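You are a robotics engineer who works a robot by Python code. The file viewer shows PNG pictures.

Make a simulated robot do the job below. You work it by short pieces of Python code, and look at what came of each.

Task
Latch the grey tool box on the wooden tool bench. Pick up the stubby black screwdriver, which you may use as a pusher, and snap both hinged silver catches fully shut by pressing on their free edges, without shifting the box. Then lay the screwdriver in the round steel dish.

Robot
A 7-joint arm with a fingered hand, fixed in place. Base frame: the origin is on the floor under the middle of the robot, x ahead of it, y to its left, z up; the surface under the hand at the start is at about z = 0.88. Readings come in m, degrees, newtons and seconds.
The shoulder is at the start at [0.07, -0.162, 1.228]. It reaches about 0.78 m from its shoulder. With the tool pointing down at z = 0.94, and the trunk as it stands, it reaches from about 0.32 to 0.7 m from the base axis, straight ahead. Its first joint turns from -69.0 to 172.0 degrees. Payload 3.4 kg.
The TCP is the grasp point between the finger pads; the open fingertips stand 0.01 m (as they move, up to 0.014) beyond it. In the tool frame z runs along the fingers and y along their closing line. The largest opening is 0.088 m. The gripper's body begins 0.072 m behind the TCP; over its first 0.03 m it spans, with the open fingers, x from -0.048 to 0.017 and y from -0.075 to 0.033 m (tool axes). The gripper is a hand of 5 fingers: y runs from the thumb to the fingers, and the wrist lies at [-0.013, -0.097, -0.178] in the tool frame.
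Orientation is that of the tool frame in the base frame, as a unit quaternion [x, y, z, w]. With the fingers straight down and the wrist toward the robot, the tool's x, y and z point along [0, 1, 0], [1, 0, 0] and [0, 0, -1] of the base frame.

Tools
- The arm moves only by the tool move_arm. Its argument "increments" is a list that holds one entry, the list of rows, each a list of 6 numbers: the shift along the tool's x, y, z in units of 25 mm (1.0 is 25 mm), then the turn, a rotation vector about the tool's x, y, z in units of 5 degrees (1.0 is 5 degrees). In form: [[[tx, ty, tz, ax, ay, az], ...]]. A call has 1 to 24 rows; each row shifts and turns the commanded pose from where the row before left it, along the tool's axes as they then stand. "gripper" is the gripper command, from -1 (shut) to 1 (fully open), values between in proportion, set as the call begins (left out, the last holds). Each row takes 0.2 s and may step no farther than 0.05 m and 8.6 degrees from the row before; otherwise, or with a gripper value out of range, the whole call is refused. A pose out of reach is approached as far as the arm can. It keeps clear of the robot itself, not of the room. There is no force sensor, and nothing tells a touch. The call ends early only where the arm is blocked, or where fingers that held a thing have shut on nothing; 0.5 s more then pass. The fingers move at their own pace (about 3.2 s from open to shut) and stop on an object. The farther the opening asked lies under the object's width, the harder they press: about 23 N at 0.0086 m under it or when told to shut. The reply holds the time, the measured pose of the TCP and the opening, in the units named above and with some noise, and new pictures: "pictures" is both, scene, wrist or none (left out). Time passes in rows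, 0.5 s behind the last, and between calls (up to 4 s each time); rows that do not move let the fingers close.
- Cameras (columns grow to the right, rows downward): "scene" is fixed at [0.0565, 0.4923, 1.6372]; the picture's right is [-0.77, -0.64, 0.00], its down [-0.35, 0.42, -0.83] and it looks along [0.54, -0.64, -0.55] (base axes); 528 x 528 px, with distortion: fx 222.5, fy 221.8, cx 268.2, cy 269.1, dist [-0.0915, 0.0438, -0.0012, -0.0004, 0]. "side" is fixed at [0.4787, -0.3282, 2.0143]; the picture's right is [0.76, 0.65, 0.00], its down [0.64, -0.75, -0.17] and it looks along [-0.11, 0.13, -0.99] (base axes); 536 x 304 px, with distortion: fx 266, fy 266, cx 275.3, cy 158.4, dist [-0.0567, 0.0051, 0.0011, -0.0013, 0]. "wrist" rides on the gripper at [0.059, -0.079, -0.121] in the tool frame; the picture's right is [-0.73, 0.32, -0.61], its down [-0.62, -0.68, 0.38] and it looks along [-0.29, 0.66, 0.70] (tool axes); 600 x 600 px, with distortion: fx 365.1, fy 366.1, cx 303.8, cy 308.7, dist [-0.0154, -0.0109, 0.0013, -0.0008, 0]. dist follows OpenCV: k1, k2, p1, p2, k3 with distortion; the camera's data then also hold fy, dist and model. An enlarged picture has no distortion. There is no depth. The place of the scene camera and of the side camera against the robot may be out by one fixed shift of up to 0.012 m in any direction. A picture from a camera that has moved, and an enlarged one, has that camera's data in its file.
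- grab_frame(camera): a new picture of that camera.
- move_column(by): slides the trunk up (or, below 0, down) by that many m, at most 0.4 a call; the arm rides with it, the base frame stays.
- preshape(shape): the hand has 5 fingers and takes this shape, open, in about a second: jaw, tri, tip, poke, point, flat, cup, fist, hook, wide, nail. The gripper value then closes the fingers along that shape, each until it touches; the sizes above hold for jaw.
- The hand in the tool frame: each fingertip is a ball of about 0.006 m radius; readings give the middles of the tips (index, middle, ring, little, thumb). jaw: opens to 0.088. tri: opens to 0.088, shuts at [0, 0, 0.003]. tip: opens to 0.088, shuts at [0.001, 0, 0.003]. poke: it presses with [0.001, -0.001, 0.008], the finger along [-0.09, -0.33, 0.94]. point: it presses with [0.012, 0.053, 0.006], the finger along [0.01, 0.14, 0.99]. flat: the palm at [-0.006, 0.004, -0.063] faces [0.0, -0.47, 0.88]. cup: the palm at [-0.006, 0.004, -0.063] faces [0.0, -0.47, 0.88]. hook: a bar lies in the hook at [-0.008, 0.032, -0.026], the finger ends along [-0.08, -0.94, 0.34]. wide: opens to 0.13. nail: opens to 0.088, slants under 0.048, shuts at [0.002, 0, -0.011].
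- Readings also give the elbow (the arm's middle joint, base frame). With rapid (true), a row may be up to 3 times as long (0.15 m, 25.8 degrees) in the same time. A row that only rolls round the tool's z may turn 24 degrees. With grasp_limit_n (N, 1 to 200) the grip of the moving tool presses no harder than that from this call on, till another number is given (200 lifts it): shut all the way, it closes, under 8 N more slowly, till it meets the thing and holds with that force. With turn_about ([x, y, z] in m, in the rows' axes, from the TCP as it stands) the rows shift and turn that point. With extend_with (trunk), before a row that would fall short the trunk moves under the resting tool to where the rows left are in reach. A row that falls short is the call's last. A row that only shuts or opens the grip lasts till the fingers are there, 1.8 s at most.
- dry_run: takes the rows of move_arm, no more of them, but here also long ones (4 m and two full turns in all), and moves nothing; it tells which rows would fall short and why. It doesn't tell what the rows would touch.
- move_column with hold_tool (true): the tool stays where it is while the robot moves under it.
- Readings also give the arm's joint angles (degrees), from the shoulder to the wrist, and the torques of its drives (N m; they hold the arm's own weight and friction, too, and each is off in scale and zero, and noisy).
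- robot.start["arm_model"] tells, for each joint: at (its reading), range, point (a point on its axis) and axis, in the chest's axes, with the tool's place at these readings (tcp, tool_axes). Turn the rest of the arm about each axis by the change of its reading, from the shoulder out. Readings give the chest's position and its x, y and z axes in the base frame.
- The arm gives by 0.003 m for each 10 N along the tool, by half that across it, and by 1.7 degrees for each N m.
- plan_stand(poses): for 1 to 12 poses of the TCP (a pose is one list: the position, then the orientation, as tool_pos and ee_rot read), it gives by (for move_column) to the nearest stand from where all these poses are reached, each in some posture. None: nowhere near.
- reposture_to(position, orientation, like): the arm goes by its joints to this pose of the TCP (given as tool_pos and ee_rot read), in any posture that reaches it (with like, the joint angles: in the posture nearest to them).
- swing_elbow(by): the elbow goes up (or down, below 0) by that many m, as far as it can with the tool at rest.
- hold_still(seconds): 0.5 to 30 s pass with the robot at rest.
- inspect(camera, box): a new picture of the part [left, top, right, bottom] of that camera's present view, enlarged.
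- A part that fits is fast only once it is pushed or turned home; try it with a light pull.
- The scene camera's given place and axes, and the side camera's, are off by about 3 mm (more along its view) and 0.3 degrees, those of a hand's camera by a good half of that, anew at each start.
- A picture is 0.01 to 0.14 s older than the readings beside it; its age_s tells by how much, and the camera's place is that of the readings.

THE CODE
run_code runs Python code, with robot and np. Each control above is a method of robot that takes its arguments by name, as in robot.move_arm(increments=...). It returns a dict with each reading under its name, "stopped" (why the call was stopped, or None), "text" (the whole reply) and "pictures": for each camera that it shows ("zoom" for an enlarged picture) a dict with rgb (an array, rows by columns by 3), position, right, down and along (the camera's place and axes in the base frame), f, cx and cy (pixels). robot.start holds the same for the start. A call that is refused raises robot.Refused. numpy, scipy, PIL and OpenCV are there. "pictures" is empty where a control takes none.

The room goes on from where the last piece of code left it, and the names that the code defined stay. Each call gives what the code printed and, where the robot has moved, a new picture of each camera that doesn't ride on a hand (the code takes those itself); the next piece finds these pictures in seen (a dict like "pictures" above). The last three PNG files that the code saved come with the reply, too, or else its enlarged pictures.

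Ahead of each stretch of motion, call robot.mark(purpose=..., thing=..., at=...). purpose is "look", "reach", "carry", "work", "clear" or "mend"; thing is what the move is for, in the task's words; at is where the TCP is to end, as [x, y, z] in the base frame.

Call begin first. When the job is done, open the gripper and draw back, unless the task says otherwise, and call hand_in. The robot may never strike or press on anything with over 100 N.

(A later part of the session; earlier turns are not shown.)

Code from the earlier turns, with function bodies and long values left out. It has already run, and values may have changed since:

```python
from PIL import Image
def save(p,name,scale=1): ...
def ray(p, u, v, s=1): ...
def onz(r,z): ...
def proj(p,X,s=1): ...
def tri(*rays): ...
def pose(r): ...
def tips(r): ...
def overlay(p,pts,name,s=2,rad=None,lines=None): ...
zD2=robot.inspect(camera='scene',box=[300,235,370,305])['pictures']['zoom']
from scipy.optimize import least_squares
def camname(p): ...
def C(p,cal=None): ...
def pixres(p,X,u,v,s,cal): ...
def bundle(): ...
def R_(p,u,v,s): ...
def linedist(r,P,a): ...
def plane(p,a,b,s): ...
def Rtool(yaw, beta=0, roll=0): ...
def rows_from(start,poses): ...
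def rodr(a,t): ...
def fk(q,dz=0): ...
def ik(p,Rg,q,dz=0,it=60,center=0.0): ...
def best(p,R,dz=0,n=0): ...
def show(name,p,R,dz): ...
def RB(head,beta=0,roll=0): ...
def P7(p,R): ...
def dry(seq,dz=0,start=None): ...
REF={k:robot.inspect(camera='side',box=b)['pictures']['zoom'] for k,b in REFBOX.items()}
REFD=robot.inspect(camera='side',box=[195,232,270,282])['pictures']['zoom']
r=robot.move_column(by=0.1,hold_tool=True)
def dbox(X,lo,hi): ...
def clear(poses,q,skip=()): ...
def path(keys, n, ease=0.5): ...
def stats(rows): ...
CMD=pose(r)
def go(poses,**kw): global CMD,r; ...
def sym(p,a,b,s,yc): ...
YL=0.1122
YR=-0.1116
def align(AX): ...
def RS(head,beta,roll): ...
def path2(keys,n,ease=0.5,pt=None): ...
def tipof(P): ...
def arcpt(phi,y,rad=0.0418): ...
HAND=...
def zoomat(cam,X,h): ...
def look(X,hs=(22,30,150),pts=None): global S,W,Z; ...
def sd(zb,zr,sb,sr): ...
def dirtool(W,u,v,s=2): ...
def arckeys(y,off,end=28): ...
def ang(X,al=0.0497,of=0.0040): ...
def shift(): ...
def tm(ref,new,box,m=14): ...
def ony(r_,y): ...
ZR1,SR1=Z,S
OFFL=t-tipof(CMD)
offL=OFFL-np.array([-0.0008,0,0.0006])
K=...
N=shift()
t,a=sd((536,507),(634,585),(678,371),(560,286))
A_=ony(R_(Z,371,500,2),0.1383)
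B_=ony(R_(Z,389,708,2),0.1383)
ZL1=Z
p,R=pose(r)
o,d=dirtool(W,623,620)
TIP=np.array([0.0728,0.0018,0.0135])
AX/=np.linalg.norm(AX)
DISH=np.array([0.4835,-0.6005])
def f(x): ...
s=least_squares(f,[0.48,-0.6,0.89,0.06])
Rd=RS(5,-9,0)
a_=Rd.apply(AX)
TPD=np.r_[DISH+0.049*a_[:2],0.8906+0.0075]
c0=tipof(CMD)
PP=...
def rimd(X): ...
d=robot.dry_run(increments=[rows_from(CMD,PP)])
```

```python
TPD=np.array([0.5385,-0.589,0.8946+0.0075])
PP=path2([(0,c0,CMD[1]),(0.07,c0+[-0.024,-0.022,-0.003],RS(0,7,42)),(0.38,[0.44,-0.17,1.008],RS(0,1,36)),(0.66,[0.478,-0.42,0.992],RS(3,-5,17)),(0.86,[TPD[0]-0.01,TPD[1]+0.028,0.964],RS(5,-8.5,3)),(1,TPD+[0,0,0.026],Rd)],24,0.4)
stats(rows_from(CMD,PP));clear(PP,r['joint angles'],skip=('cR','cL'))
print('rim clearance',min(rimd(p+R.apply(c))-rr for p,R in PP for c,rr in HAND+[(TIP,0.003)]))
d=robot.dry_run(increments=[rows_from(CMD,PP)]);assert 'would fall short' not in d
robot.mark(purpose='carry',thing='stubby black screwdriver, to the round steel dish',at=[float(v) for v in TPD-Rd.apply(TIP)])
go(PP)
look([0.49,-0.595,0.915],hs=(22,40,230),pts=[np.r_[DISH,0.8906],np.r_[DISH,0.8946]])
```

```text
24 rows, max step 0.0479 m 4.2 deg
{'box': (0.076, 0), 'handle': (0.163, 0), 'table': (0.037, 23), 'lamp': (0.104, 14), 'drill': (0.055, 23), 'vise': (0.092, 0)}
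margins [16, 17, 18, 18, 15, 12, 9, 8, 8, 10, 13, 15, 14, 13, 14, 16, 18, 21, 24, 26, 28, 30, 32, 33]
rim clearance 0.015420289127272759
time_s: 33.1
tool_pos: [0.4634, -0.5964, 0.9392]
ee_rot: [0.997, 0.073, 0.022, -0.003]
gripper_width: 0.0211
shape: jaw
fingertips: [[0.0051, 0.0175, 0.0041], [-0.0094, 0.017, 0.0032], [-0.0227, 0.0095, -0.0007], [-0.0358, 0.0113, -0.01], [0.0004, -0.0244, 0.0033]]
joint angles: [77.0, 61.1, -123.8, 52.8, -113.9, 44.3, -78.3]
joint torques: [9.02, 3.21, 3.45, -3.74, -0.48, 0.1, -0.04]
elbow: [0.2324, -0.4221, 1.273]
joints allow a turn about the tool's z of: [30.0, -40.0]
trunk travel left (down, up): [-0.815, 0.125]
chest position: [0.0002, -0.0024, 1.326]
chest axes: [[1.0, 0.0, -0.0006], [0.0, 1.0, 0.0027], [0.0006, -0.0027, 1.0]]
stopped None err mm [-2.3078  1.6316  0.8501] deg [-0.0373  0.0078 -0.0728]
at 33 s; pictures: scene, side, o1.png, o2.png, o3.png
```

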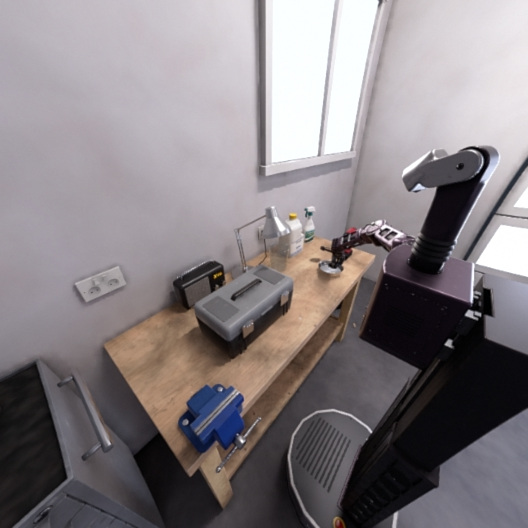

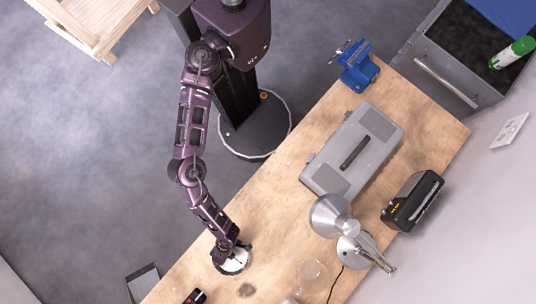

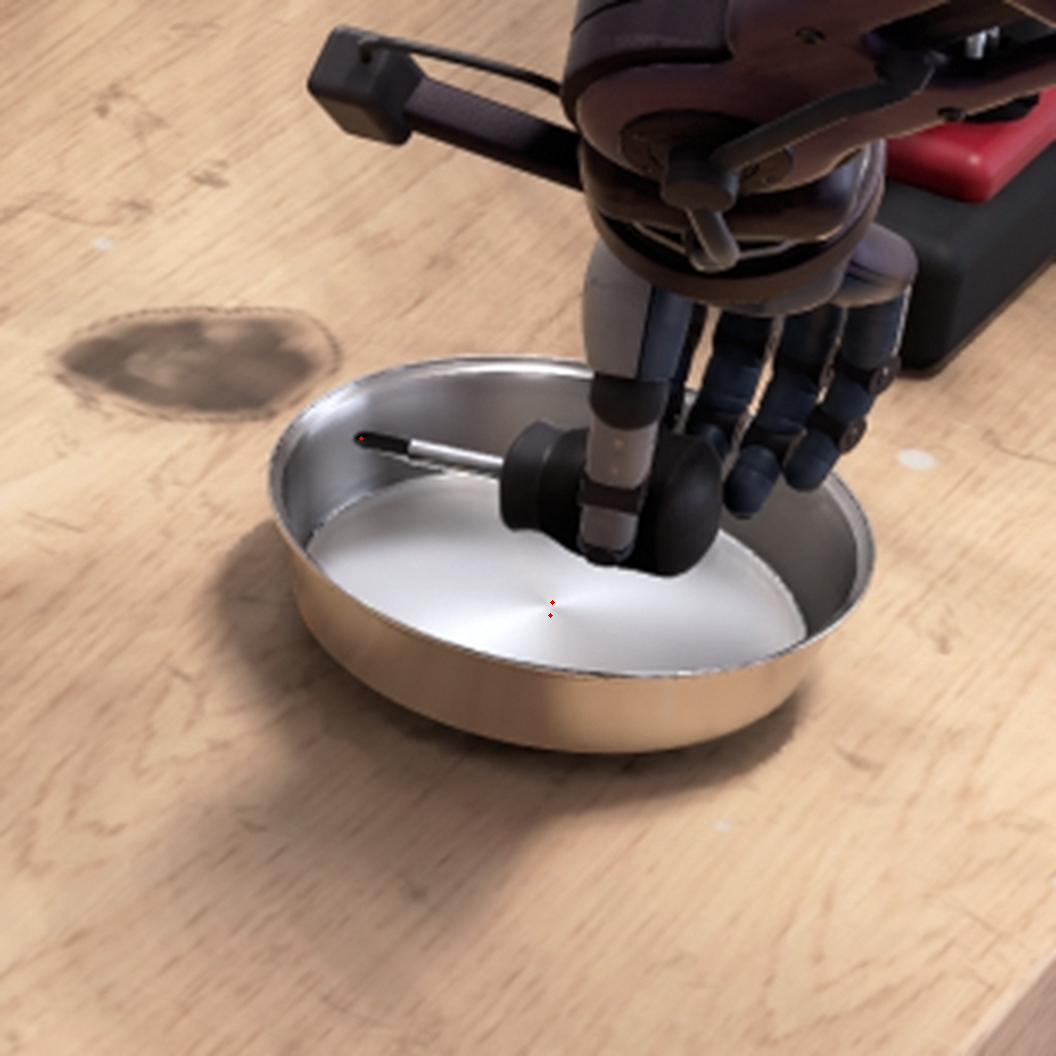

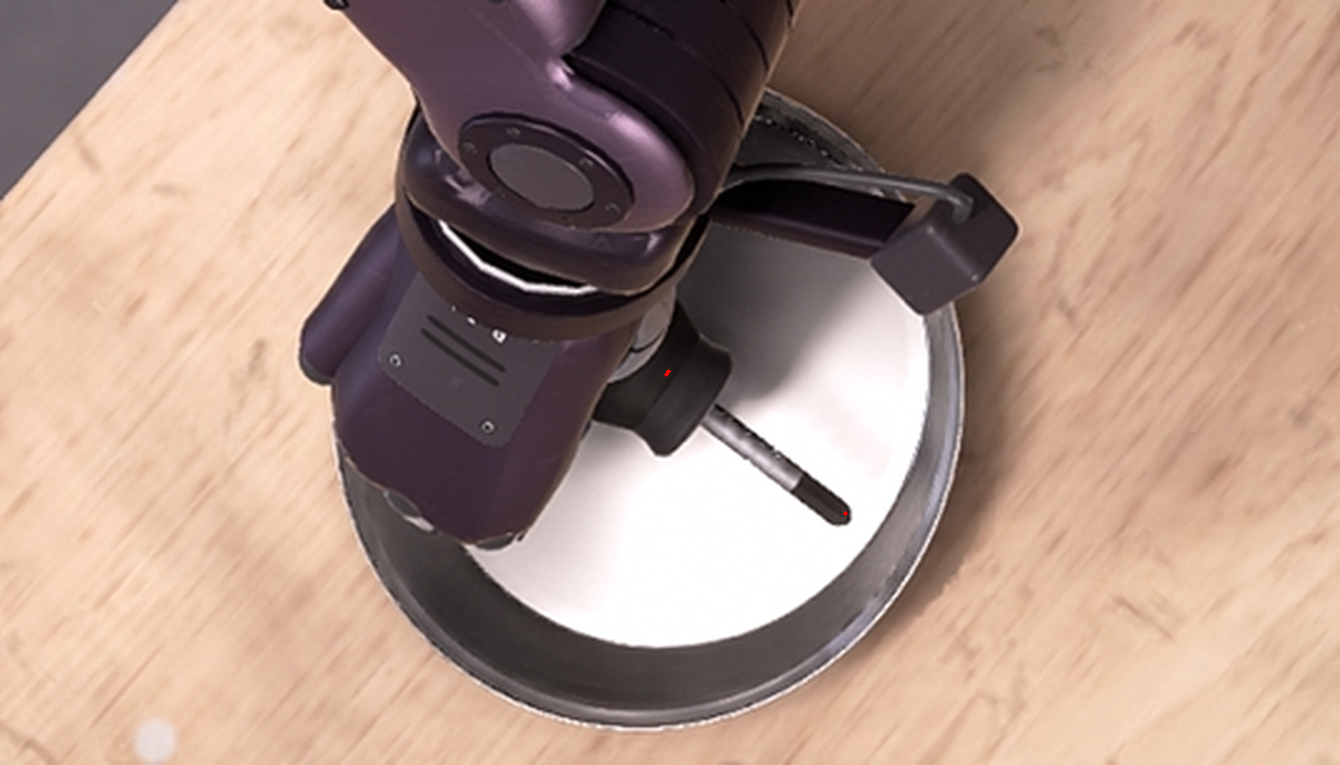

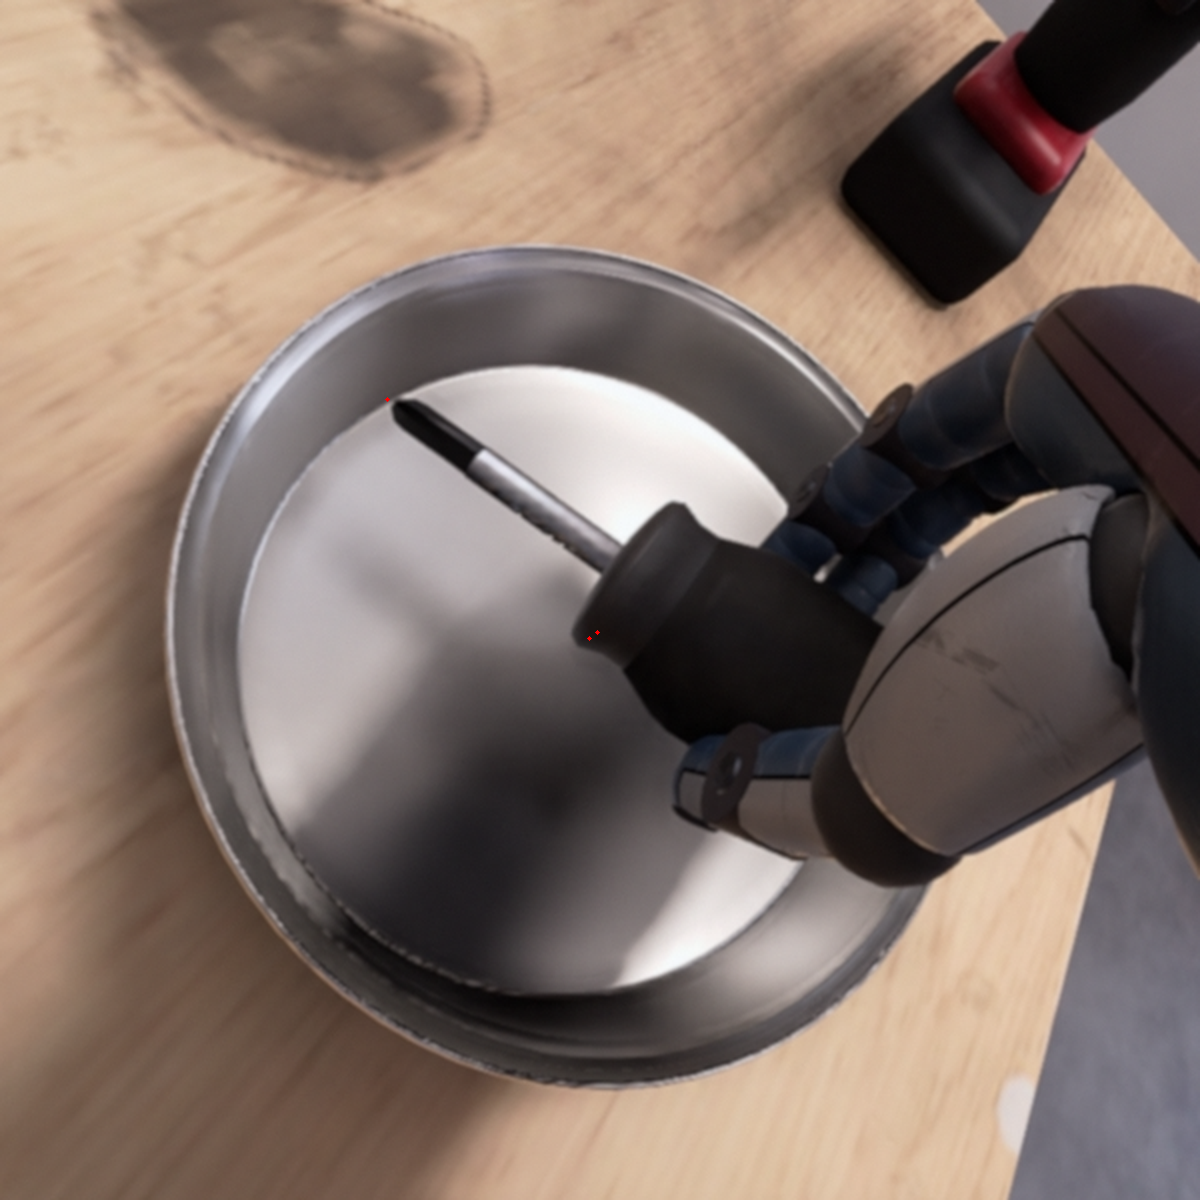

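```python
t,a=sd((410,447),(690,507),(797,482),(708,415))
print('tip direct',tri(R_(Z,354,438,2),R_(S,849,521,2.5)))
cen=tri(R_(Z,552,607,2),R_(REFD,265.5,141,1));print('floor centre',cen)
FZ=0.5*(cen[0][2]+0.8946)
hz=(t-0.076*a)[2];drop=hz-(FZ+0.0182);print('floor',FZ,'handle z',hz,'drop',drop,'tip after',t[2]-drop-FZ)
assert 0.02<drop<0.034
c0=tipof(CMD)
PP=path2([(0,c0,CMD[1]),(1,c0+[0,0,-drop],CMD[1])],5,0.7)
d=robot.dry_run(increments=[rows_from(CMD,PP)]);assert 'would fall short' not in d
robot.mark(purpose='carry',thing='stubby black screwdriver, into the round steel dish',at=[float(v) for v in PP[-1][0]])
go(PP)
look([0.49,-0.595,0.915],hs=(22,40,230))
```

```text
b [ 0.5232 -0.5893  0.9304] [0.2, 0.2] axis [ 0.9893  0.0701 -0.1276] tip [ 0.5383 -0.5883  0.9285] minus cmd [-0.0002  0.0007  0.0004] minus meas [ 0.0021 -0.0008 -0.0004]
tip direct (array([ 0.5383, -0.5885,  0.9275]), [0.1, 0.1])
floor centre (array([ 0.484 , -0.6005,  0.8928]), [0.7, 0.7])
floor 0.893676996920276 handle z 0.9381863381995239 drop 0.02630934127924789 tip after 0.008498835307463204
time_s: 34.4
tool_pos: [0.4647, -0.5974, 0.9134]
ee_rot: [0.997, 0.073, 0.022, -0.003]
gripper_width: 0.0211
shape: jaw
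fingertips: [[0.0047, 0.0169, 0.0036], [-0.0094, 0.017, 0.0032], [-0.0227, 0.0095, -0.0007], [-0.0358, 0.0113, -0.01], [0.0004, -0.0244, 0.0033]]
joint angles: [71.0, 57.0, -122.7, 45.2, -110.4, 40.4, -79.8]
joint torques: [8.19, 3.17, 3.34, -4.24, -0.24, -0.22, -0.08]
elbow: [0.2414, -0.4078, 1.2517]
joints allow a turn about the tool's z of: [20.0, -30.0]
trunk travel left (down, up): [-0.815, 0.125]
chest position: [-0.0002, -0.002, 1.3261]
chest axes: [[1.0, -0.0001, -0.0003], [0.0001, 1.0, 0.0023], [0.0003, -0.0023, 1.0]]
stopped None err mm [-1.0078  0.6316  1.3594] deg [-0.0373  0.0078 -0.0728]
at 34 s; pictures: scene, side, o1.png, o2.png, o3.png
```

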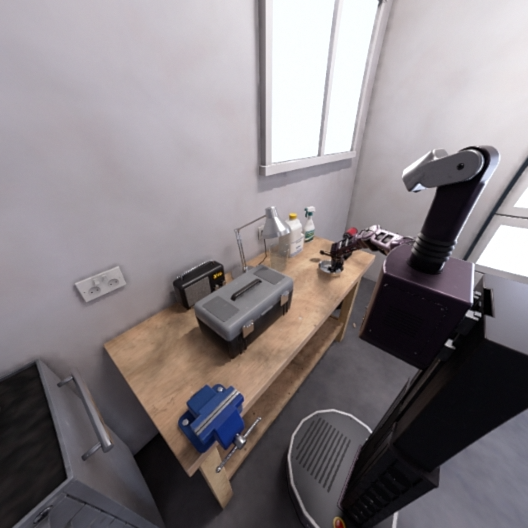

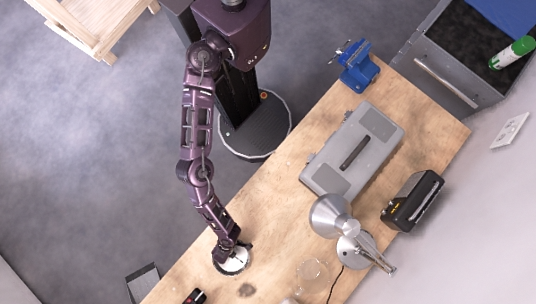

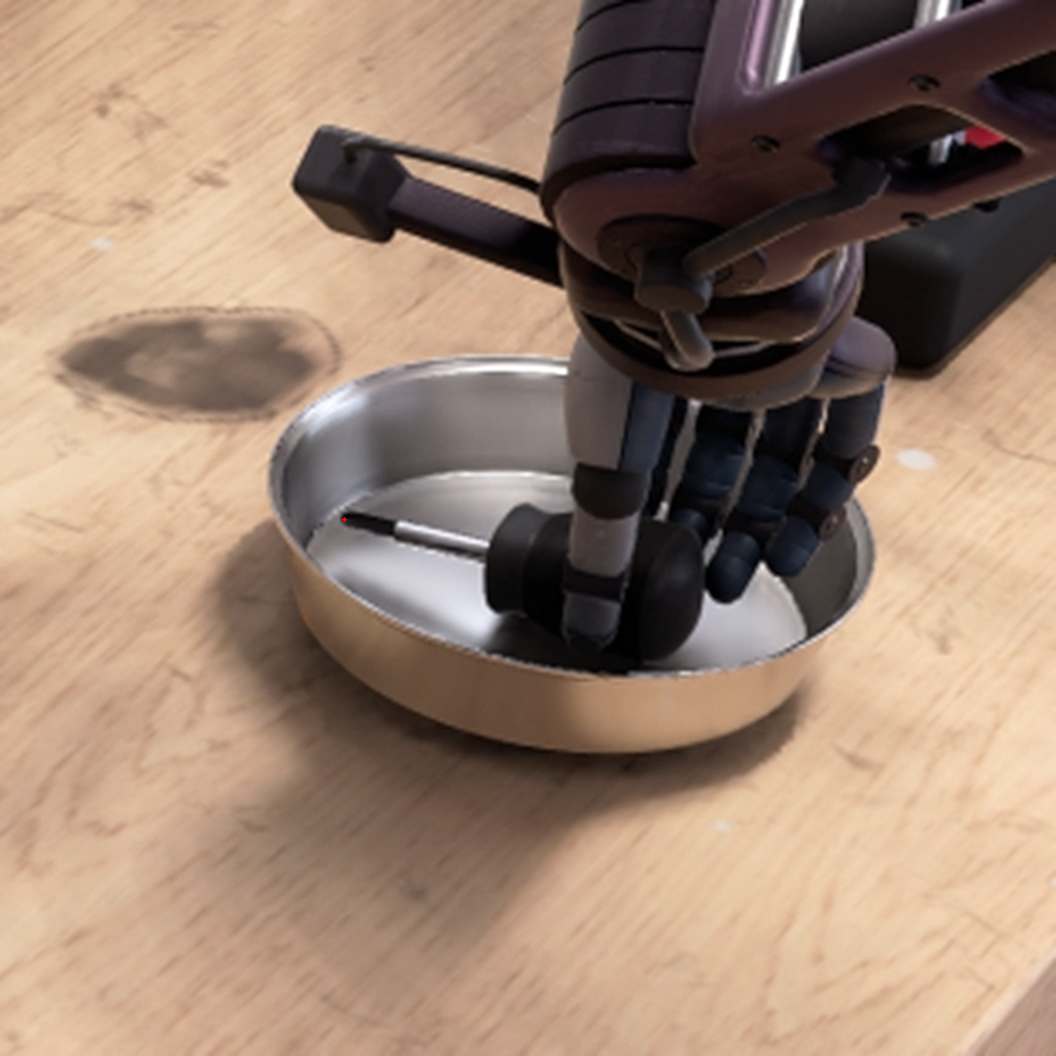

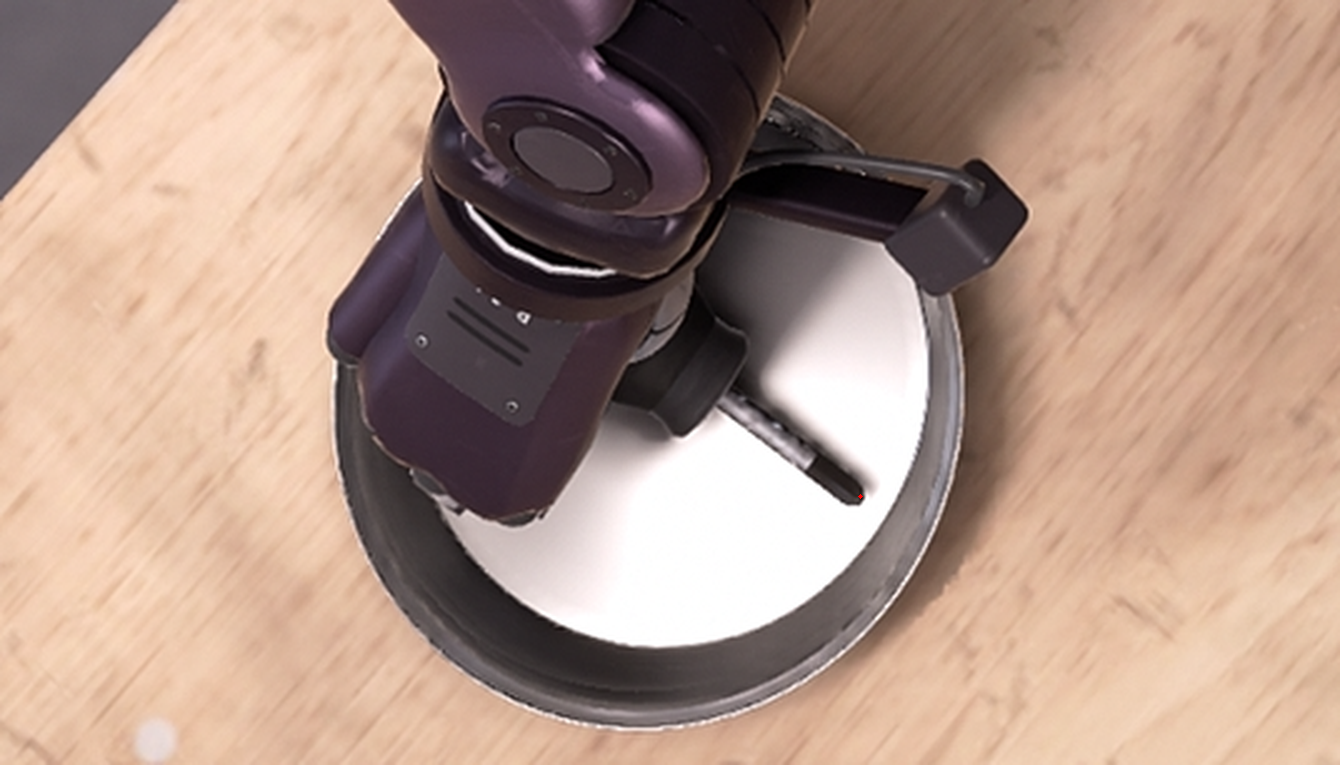

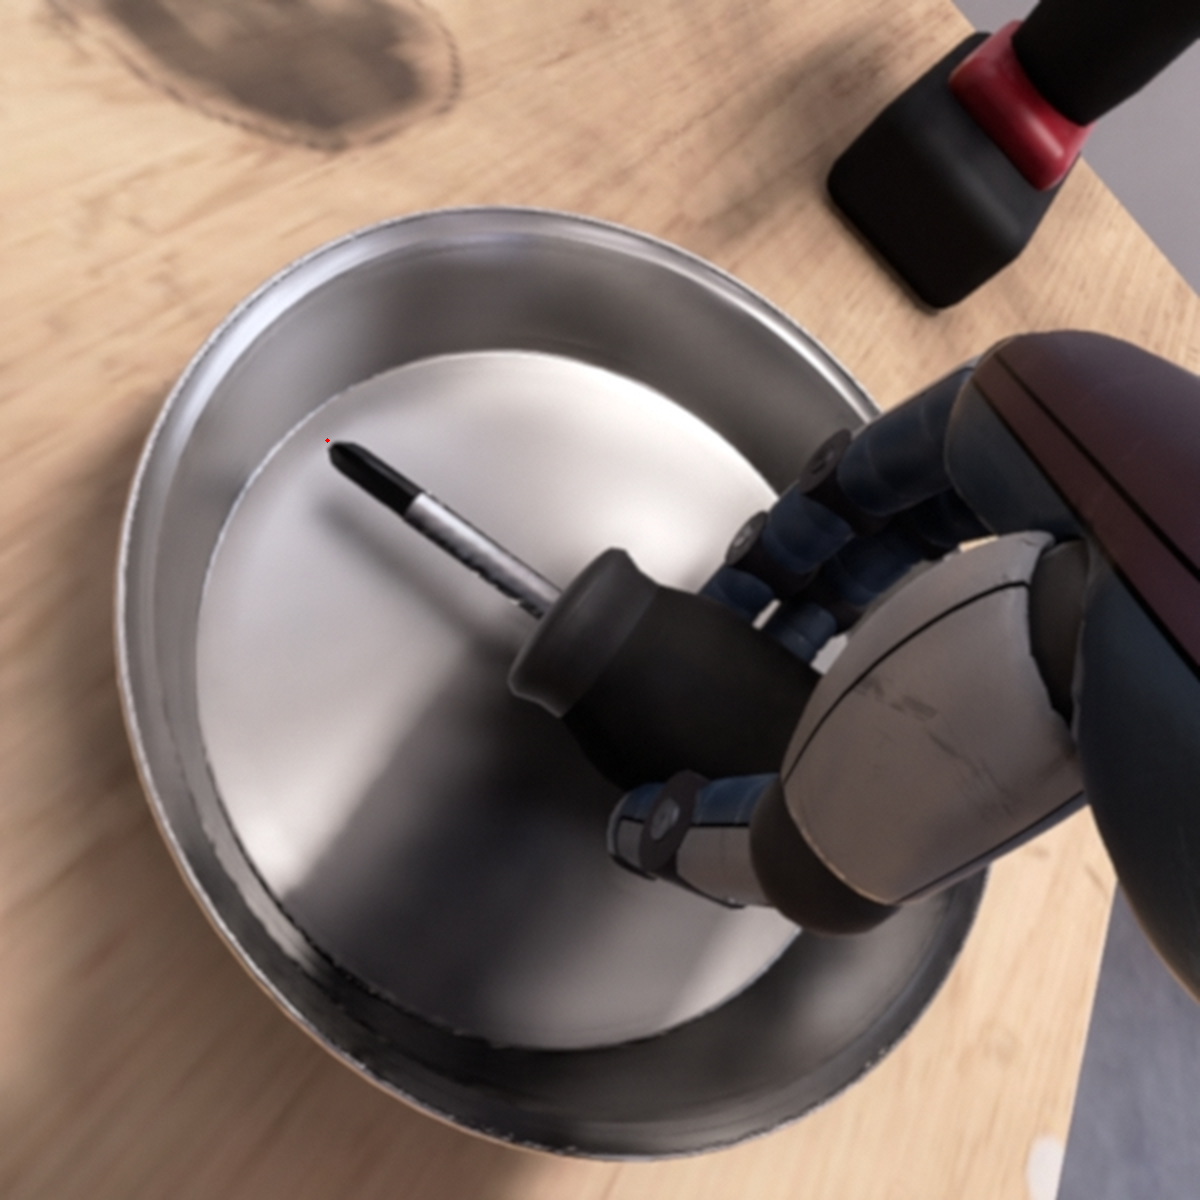

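```python
robot.mark(purpose='clear',thing='stubby black screwdriver',at=[float(v) for v in CMD[0]])
go([CMD],gripper=0.0)
print([round(float(rimd(X))-0.006,4) for X in tips(r)])
look([0.49,-0.595,0.915],hs=(22,40,230))
```

```text
time_s: 36.2
tool_pos: [0.4644, -0.5974, 0.9131]
ee_rot: [0.997, 0.073, 0.022, -0.003]
gripper_width: 0.0446
shape: jaw
fingertips: [[0.0049, 0.0281, 0.0042], [-0.0089, 0.0278, 0.0028], [-0.0242, 0.0288, 0.0], [-0.036, 0.0301, -0.0101], [0.0, -0.0299, 0.0019]]
joint angles: [71.1, 57.2, -122.8, 45.6, -110.7, 40.4, -79.4]
joint torques: [8.2, 3.26, 2.99, -4.48, -0.3, 0.05, -0.03]
elbow: [0.241, -0.4079, 1.2474]
joints allow a turn about the tool's z of: [20.0, -30.0]
trunk travel left (down, up): [-0.815, 0.125]
chest position: [0.0001, -0.0024, 1.326]
chest axes: [[1.0, 0.0, -0.0005], [0.0, 1.0, 0.0026], [0.0005, -0.0026, 1.0]]
stopped None err mm [-1.3078  0.6316  1.0594] deg [-0.0373  0.0078 -0.0728]
[0.0442, 0.0353, 0.022, 0.0081, 0.0299]
at 36 s; pictures: scene, side, o1.png, o2.png, o3.png
```

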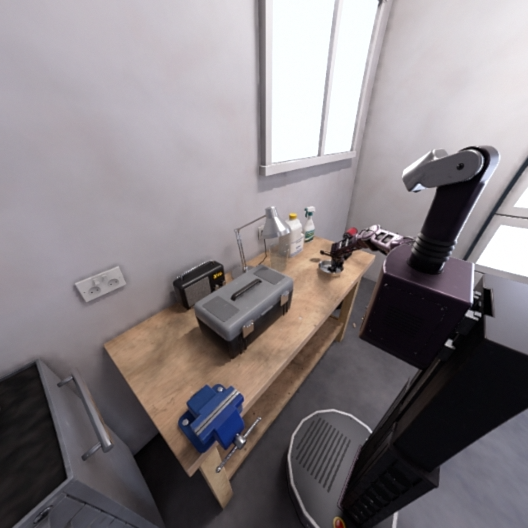

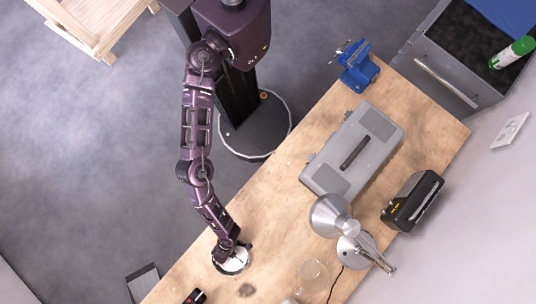

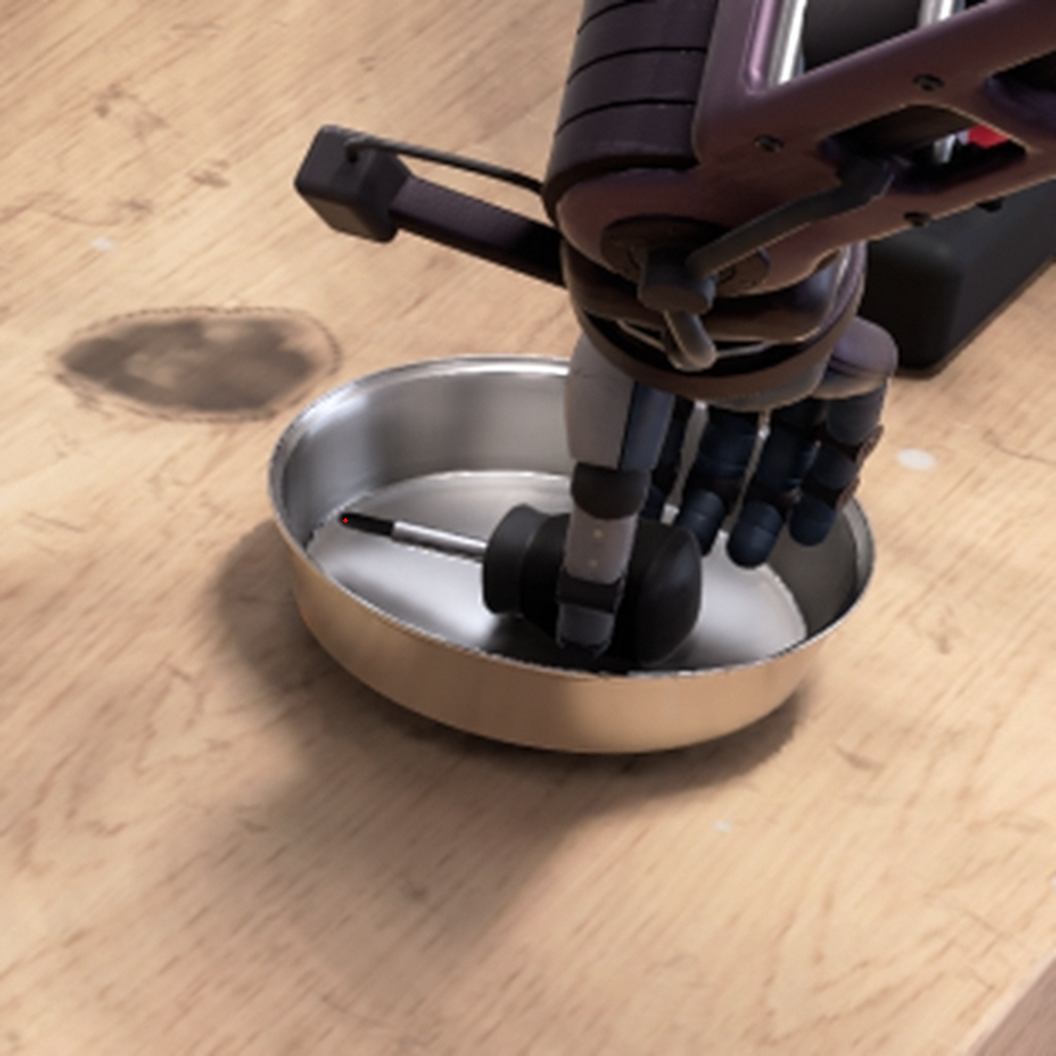

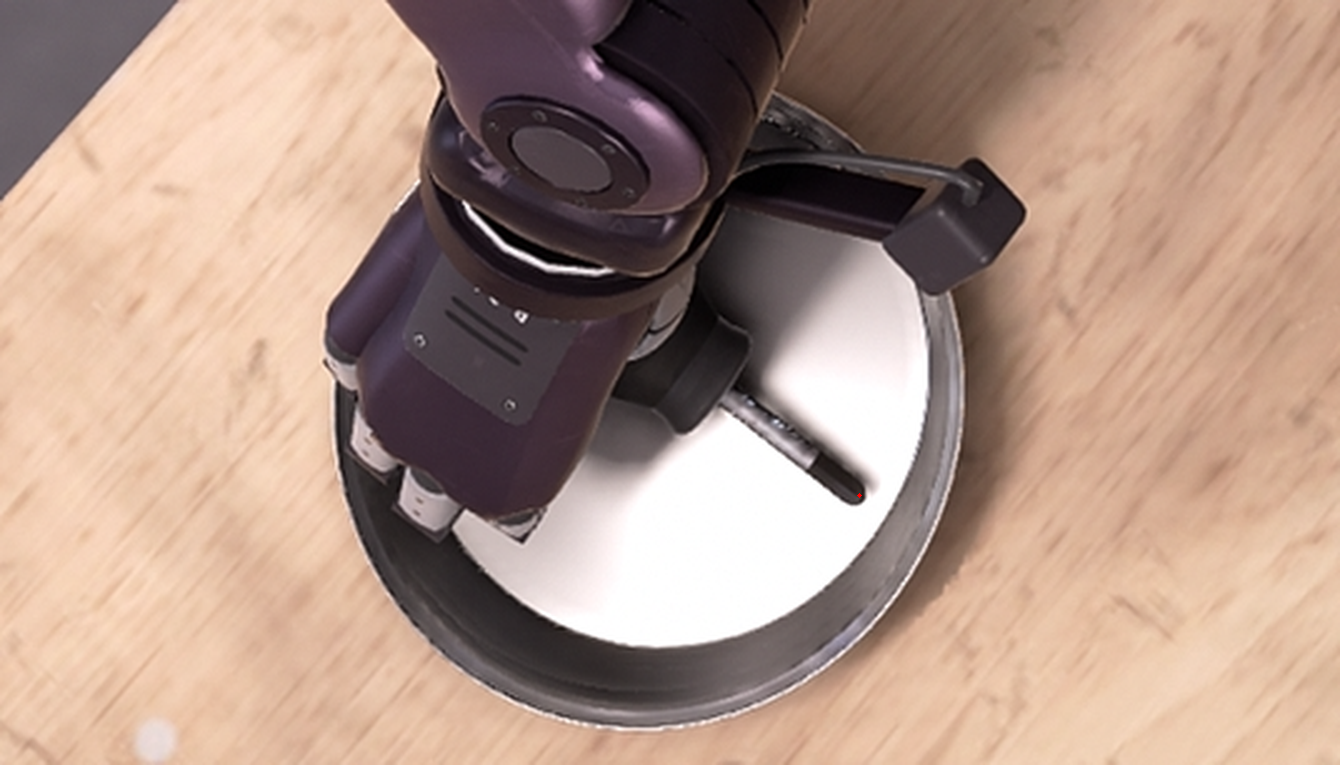

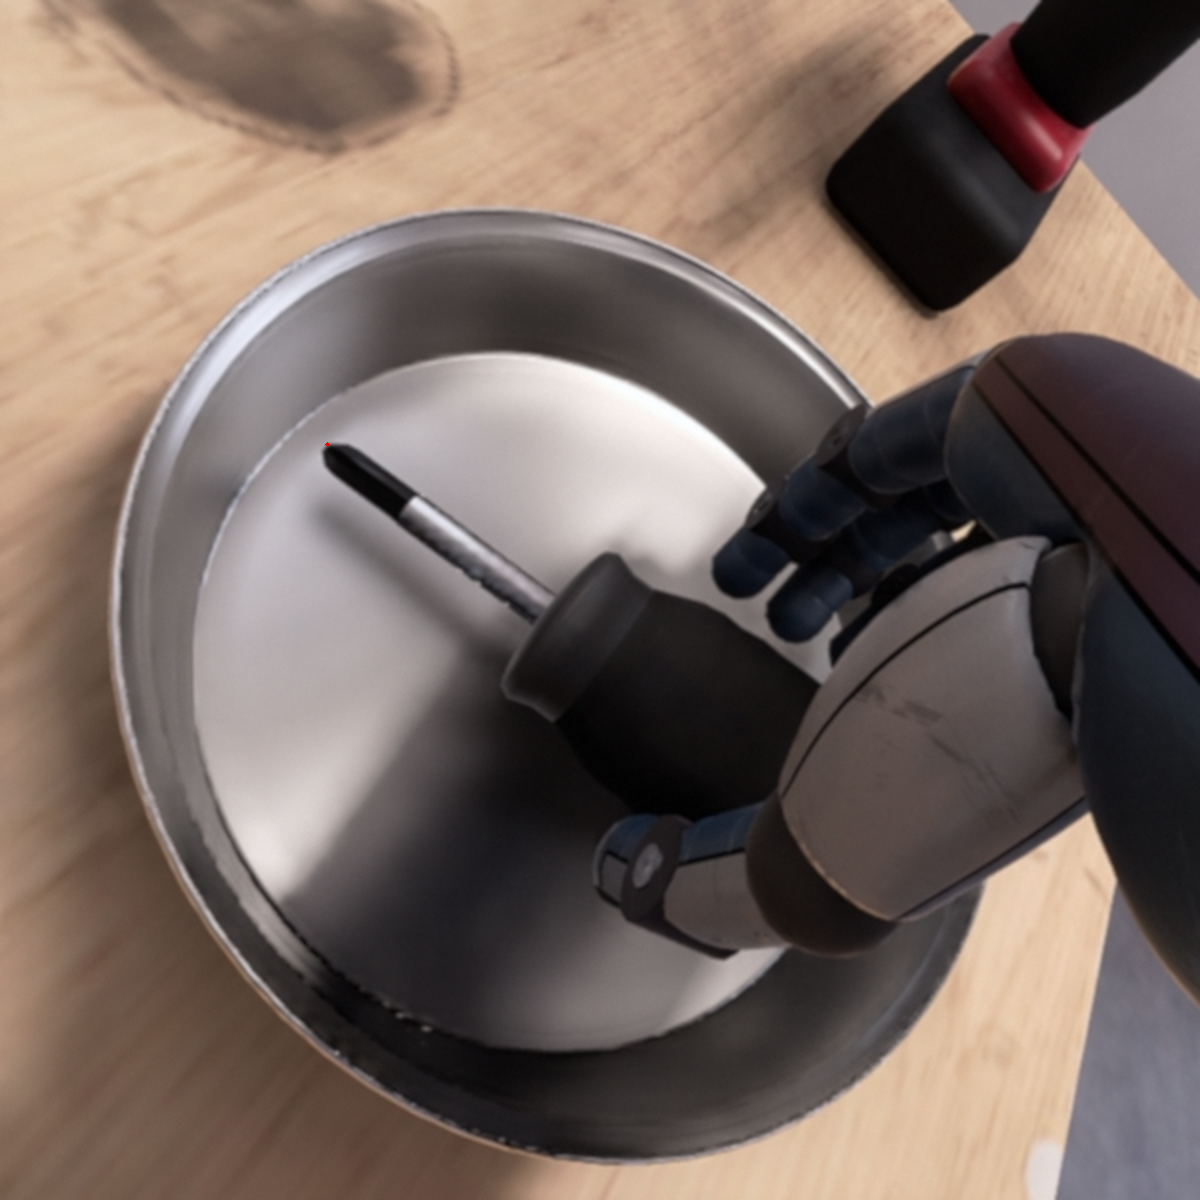

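```python
p0=CMD[0];END=np.array([0.425,-0.49,1.06])
PP=path2([(0,p0,CMD[1]),(0.3,p0+[0,0.008,0.056],CMD[1]),(1,END,RB(12,2,8))],11,0.3,pt=[0,0,0])
HAND+=[([0.005,0.052,0],0.008),([-0.03,0.052,-0.01],0.008),([0,0.052,-0.04],0.011)]
stats(rows_from(CMD,PP));clear(PP,r['joint angles'],skip=('cR','cL'))
d=robot.dry_run(increments=[rows_from(CMD,PP)]);assert 'would fall short' not in d
robot.mark(purpose='clear',thing='stubby black screwdriver in the round steel dish',at=[float(v) for v in END])
go(PP,gripper=1)
N=shift();print('box shift mm: right',tm(REF['R'],N['R'],(255,95,330,180)),'left',tm(REF['L'],N['L'],(150,50,230,110)))
ZR3=zoomat('scene',[0.455,YR,1.015],22);ZL3=zoomat('scene',[0.455,YL,1.015],26)
print('catch change since pressed',tm(ZR1,ZR3,(185,175,290,240)),tm(ZL1,ZL3,(178,160,292,228)))
Image.fromarray(np.hstack([ZL3['rgb'],ZR3['rgb']])).save('o1.png')
ND=robot.inspect(camera='side',box=[195,232,270,282])['pictures']['zoom'];Image.fromarray(np.hstack([REFD['rgb'],ND['rgb']])).save('o2.png')
save(robot.inspect(camera='scene',box=[170,190,380,400])['pictures']['zoom'],'o3.png',2)
```

```text
11 rows, max step 0.0216 m 1.6 deg
{'box': (0.224, 10), 'handle': (0.328, 10), 'table': (0.025, 0), 'lamp': (0.102, 10), 'drill': (0.044, 0), 'vise': (0.61, 0)}
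margins [36, 33, 29, 27, 23, 20, 17, 14, 11, 8, 6]
time_s: 39.6
tool_pos: [0.4218, -0.4898, 1.0612]
ee_rot: [0.992, 0.107, 0.009, -0.07]
gripper_width: 0.0815
shape: jaw
fingertips: [[0.0045, 0.0492, 0.0018], [-0.0089, 0.05, 0.0044], [-0.0231, 0.0512, 0.0012], [-0.0356, 0.0474, -0.0161], [0.0002, -0.0494, 0.0008]]
joint angles: [100.2, 81.8, -116.6, 98.3, -121.2, 76.0, -77.3]
joint torques: [5.27, -2.16, 5.39, -2.28, -0.38, 0.06, -0.12]
elbow: [0.1409, -0.4624, 1.3243]
joints allow a turn about the tool's z of: [40.0, -60.0]
trunk travel left (down, up): [-0.815, 0.125]
chest position: [-0.0002, -0.0023, 1.326]
chest axes: [[1.0, 0.0, -0.0003], [0.0, 1.0, 0.0026], [0.0003, -0.0026, 1.0]]
stopped None err mm [-3.2  0.2  1.2] deg [-0.1501  0.0898  0.1788]
box shift mm: right (array([0.2 , 0.22]), 0.97) left (array([0.96, 0.27]), 0.96)
catch change since pressed (array([0.19, 0.26]), 0.98) (array([0.61, 0.53]), 0.97)
at 45 s; pictures: scene, side, o1.png, o2.png, o3.png
```

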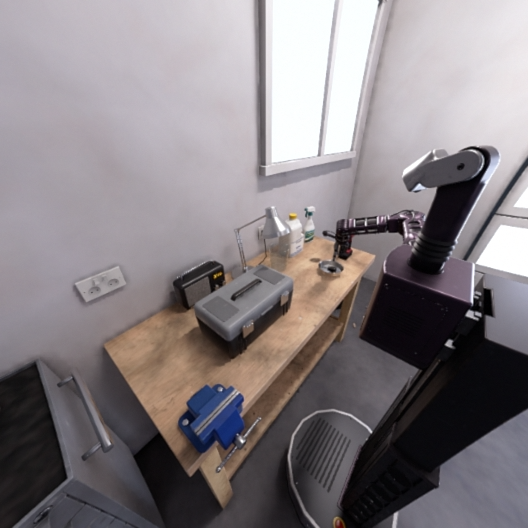

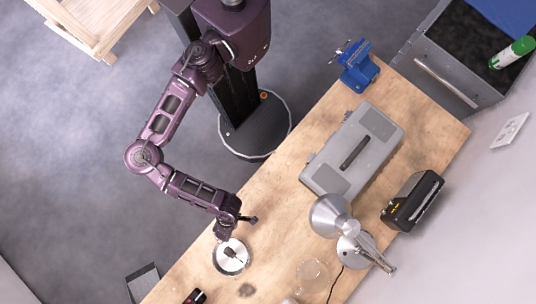

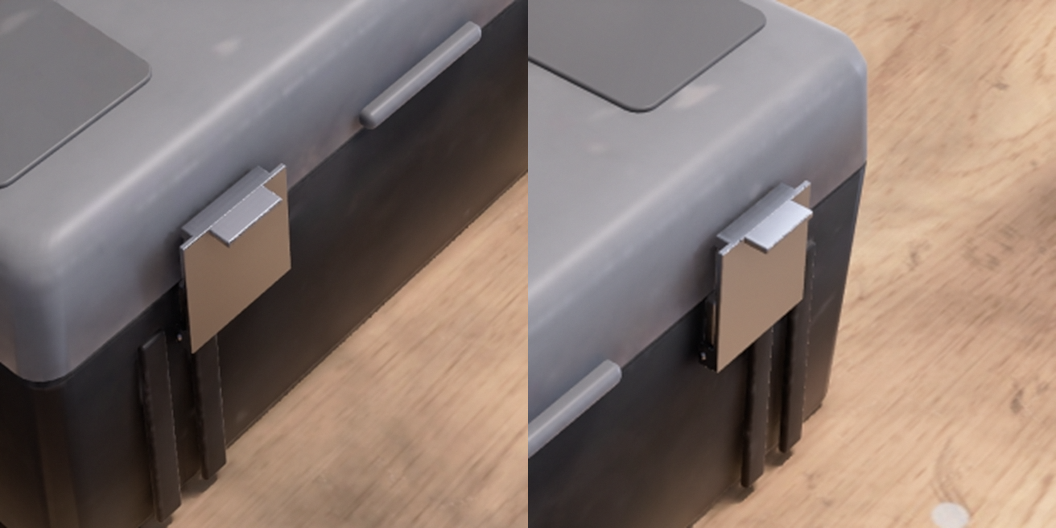

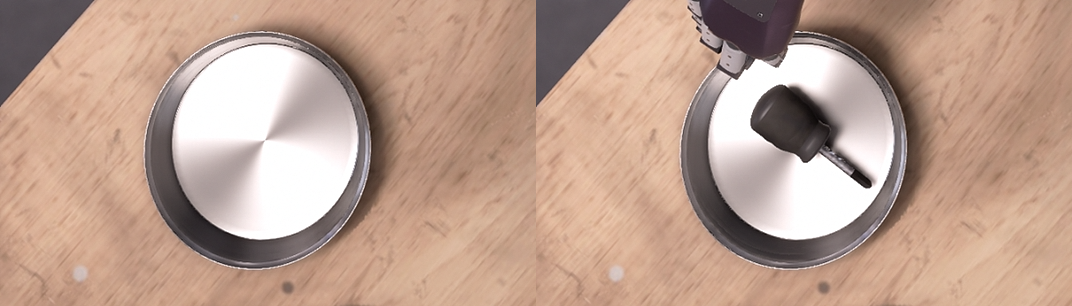

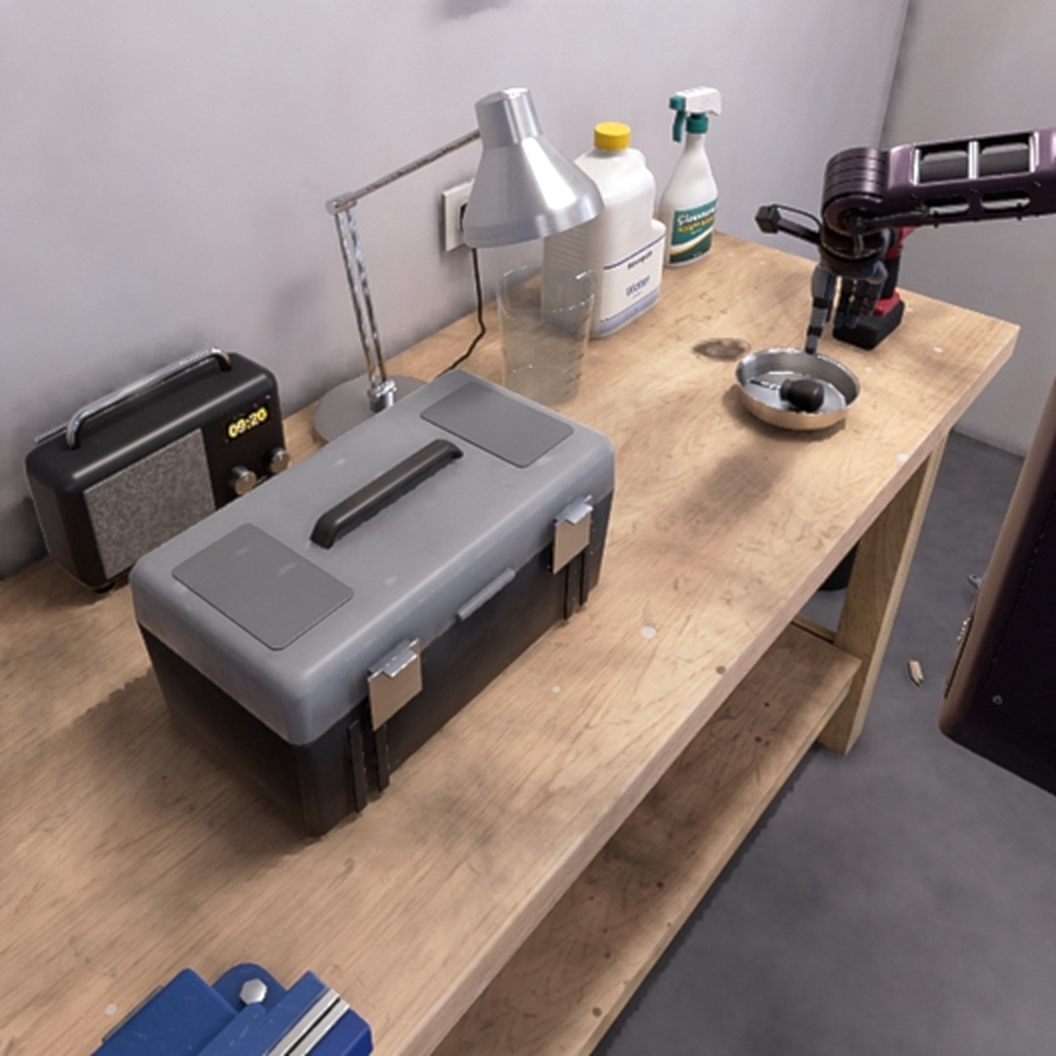

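Request:
hand_in()

```text
Handed in.
```

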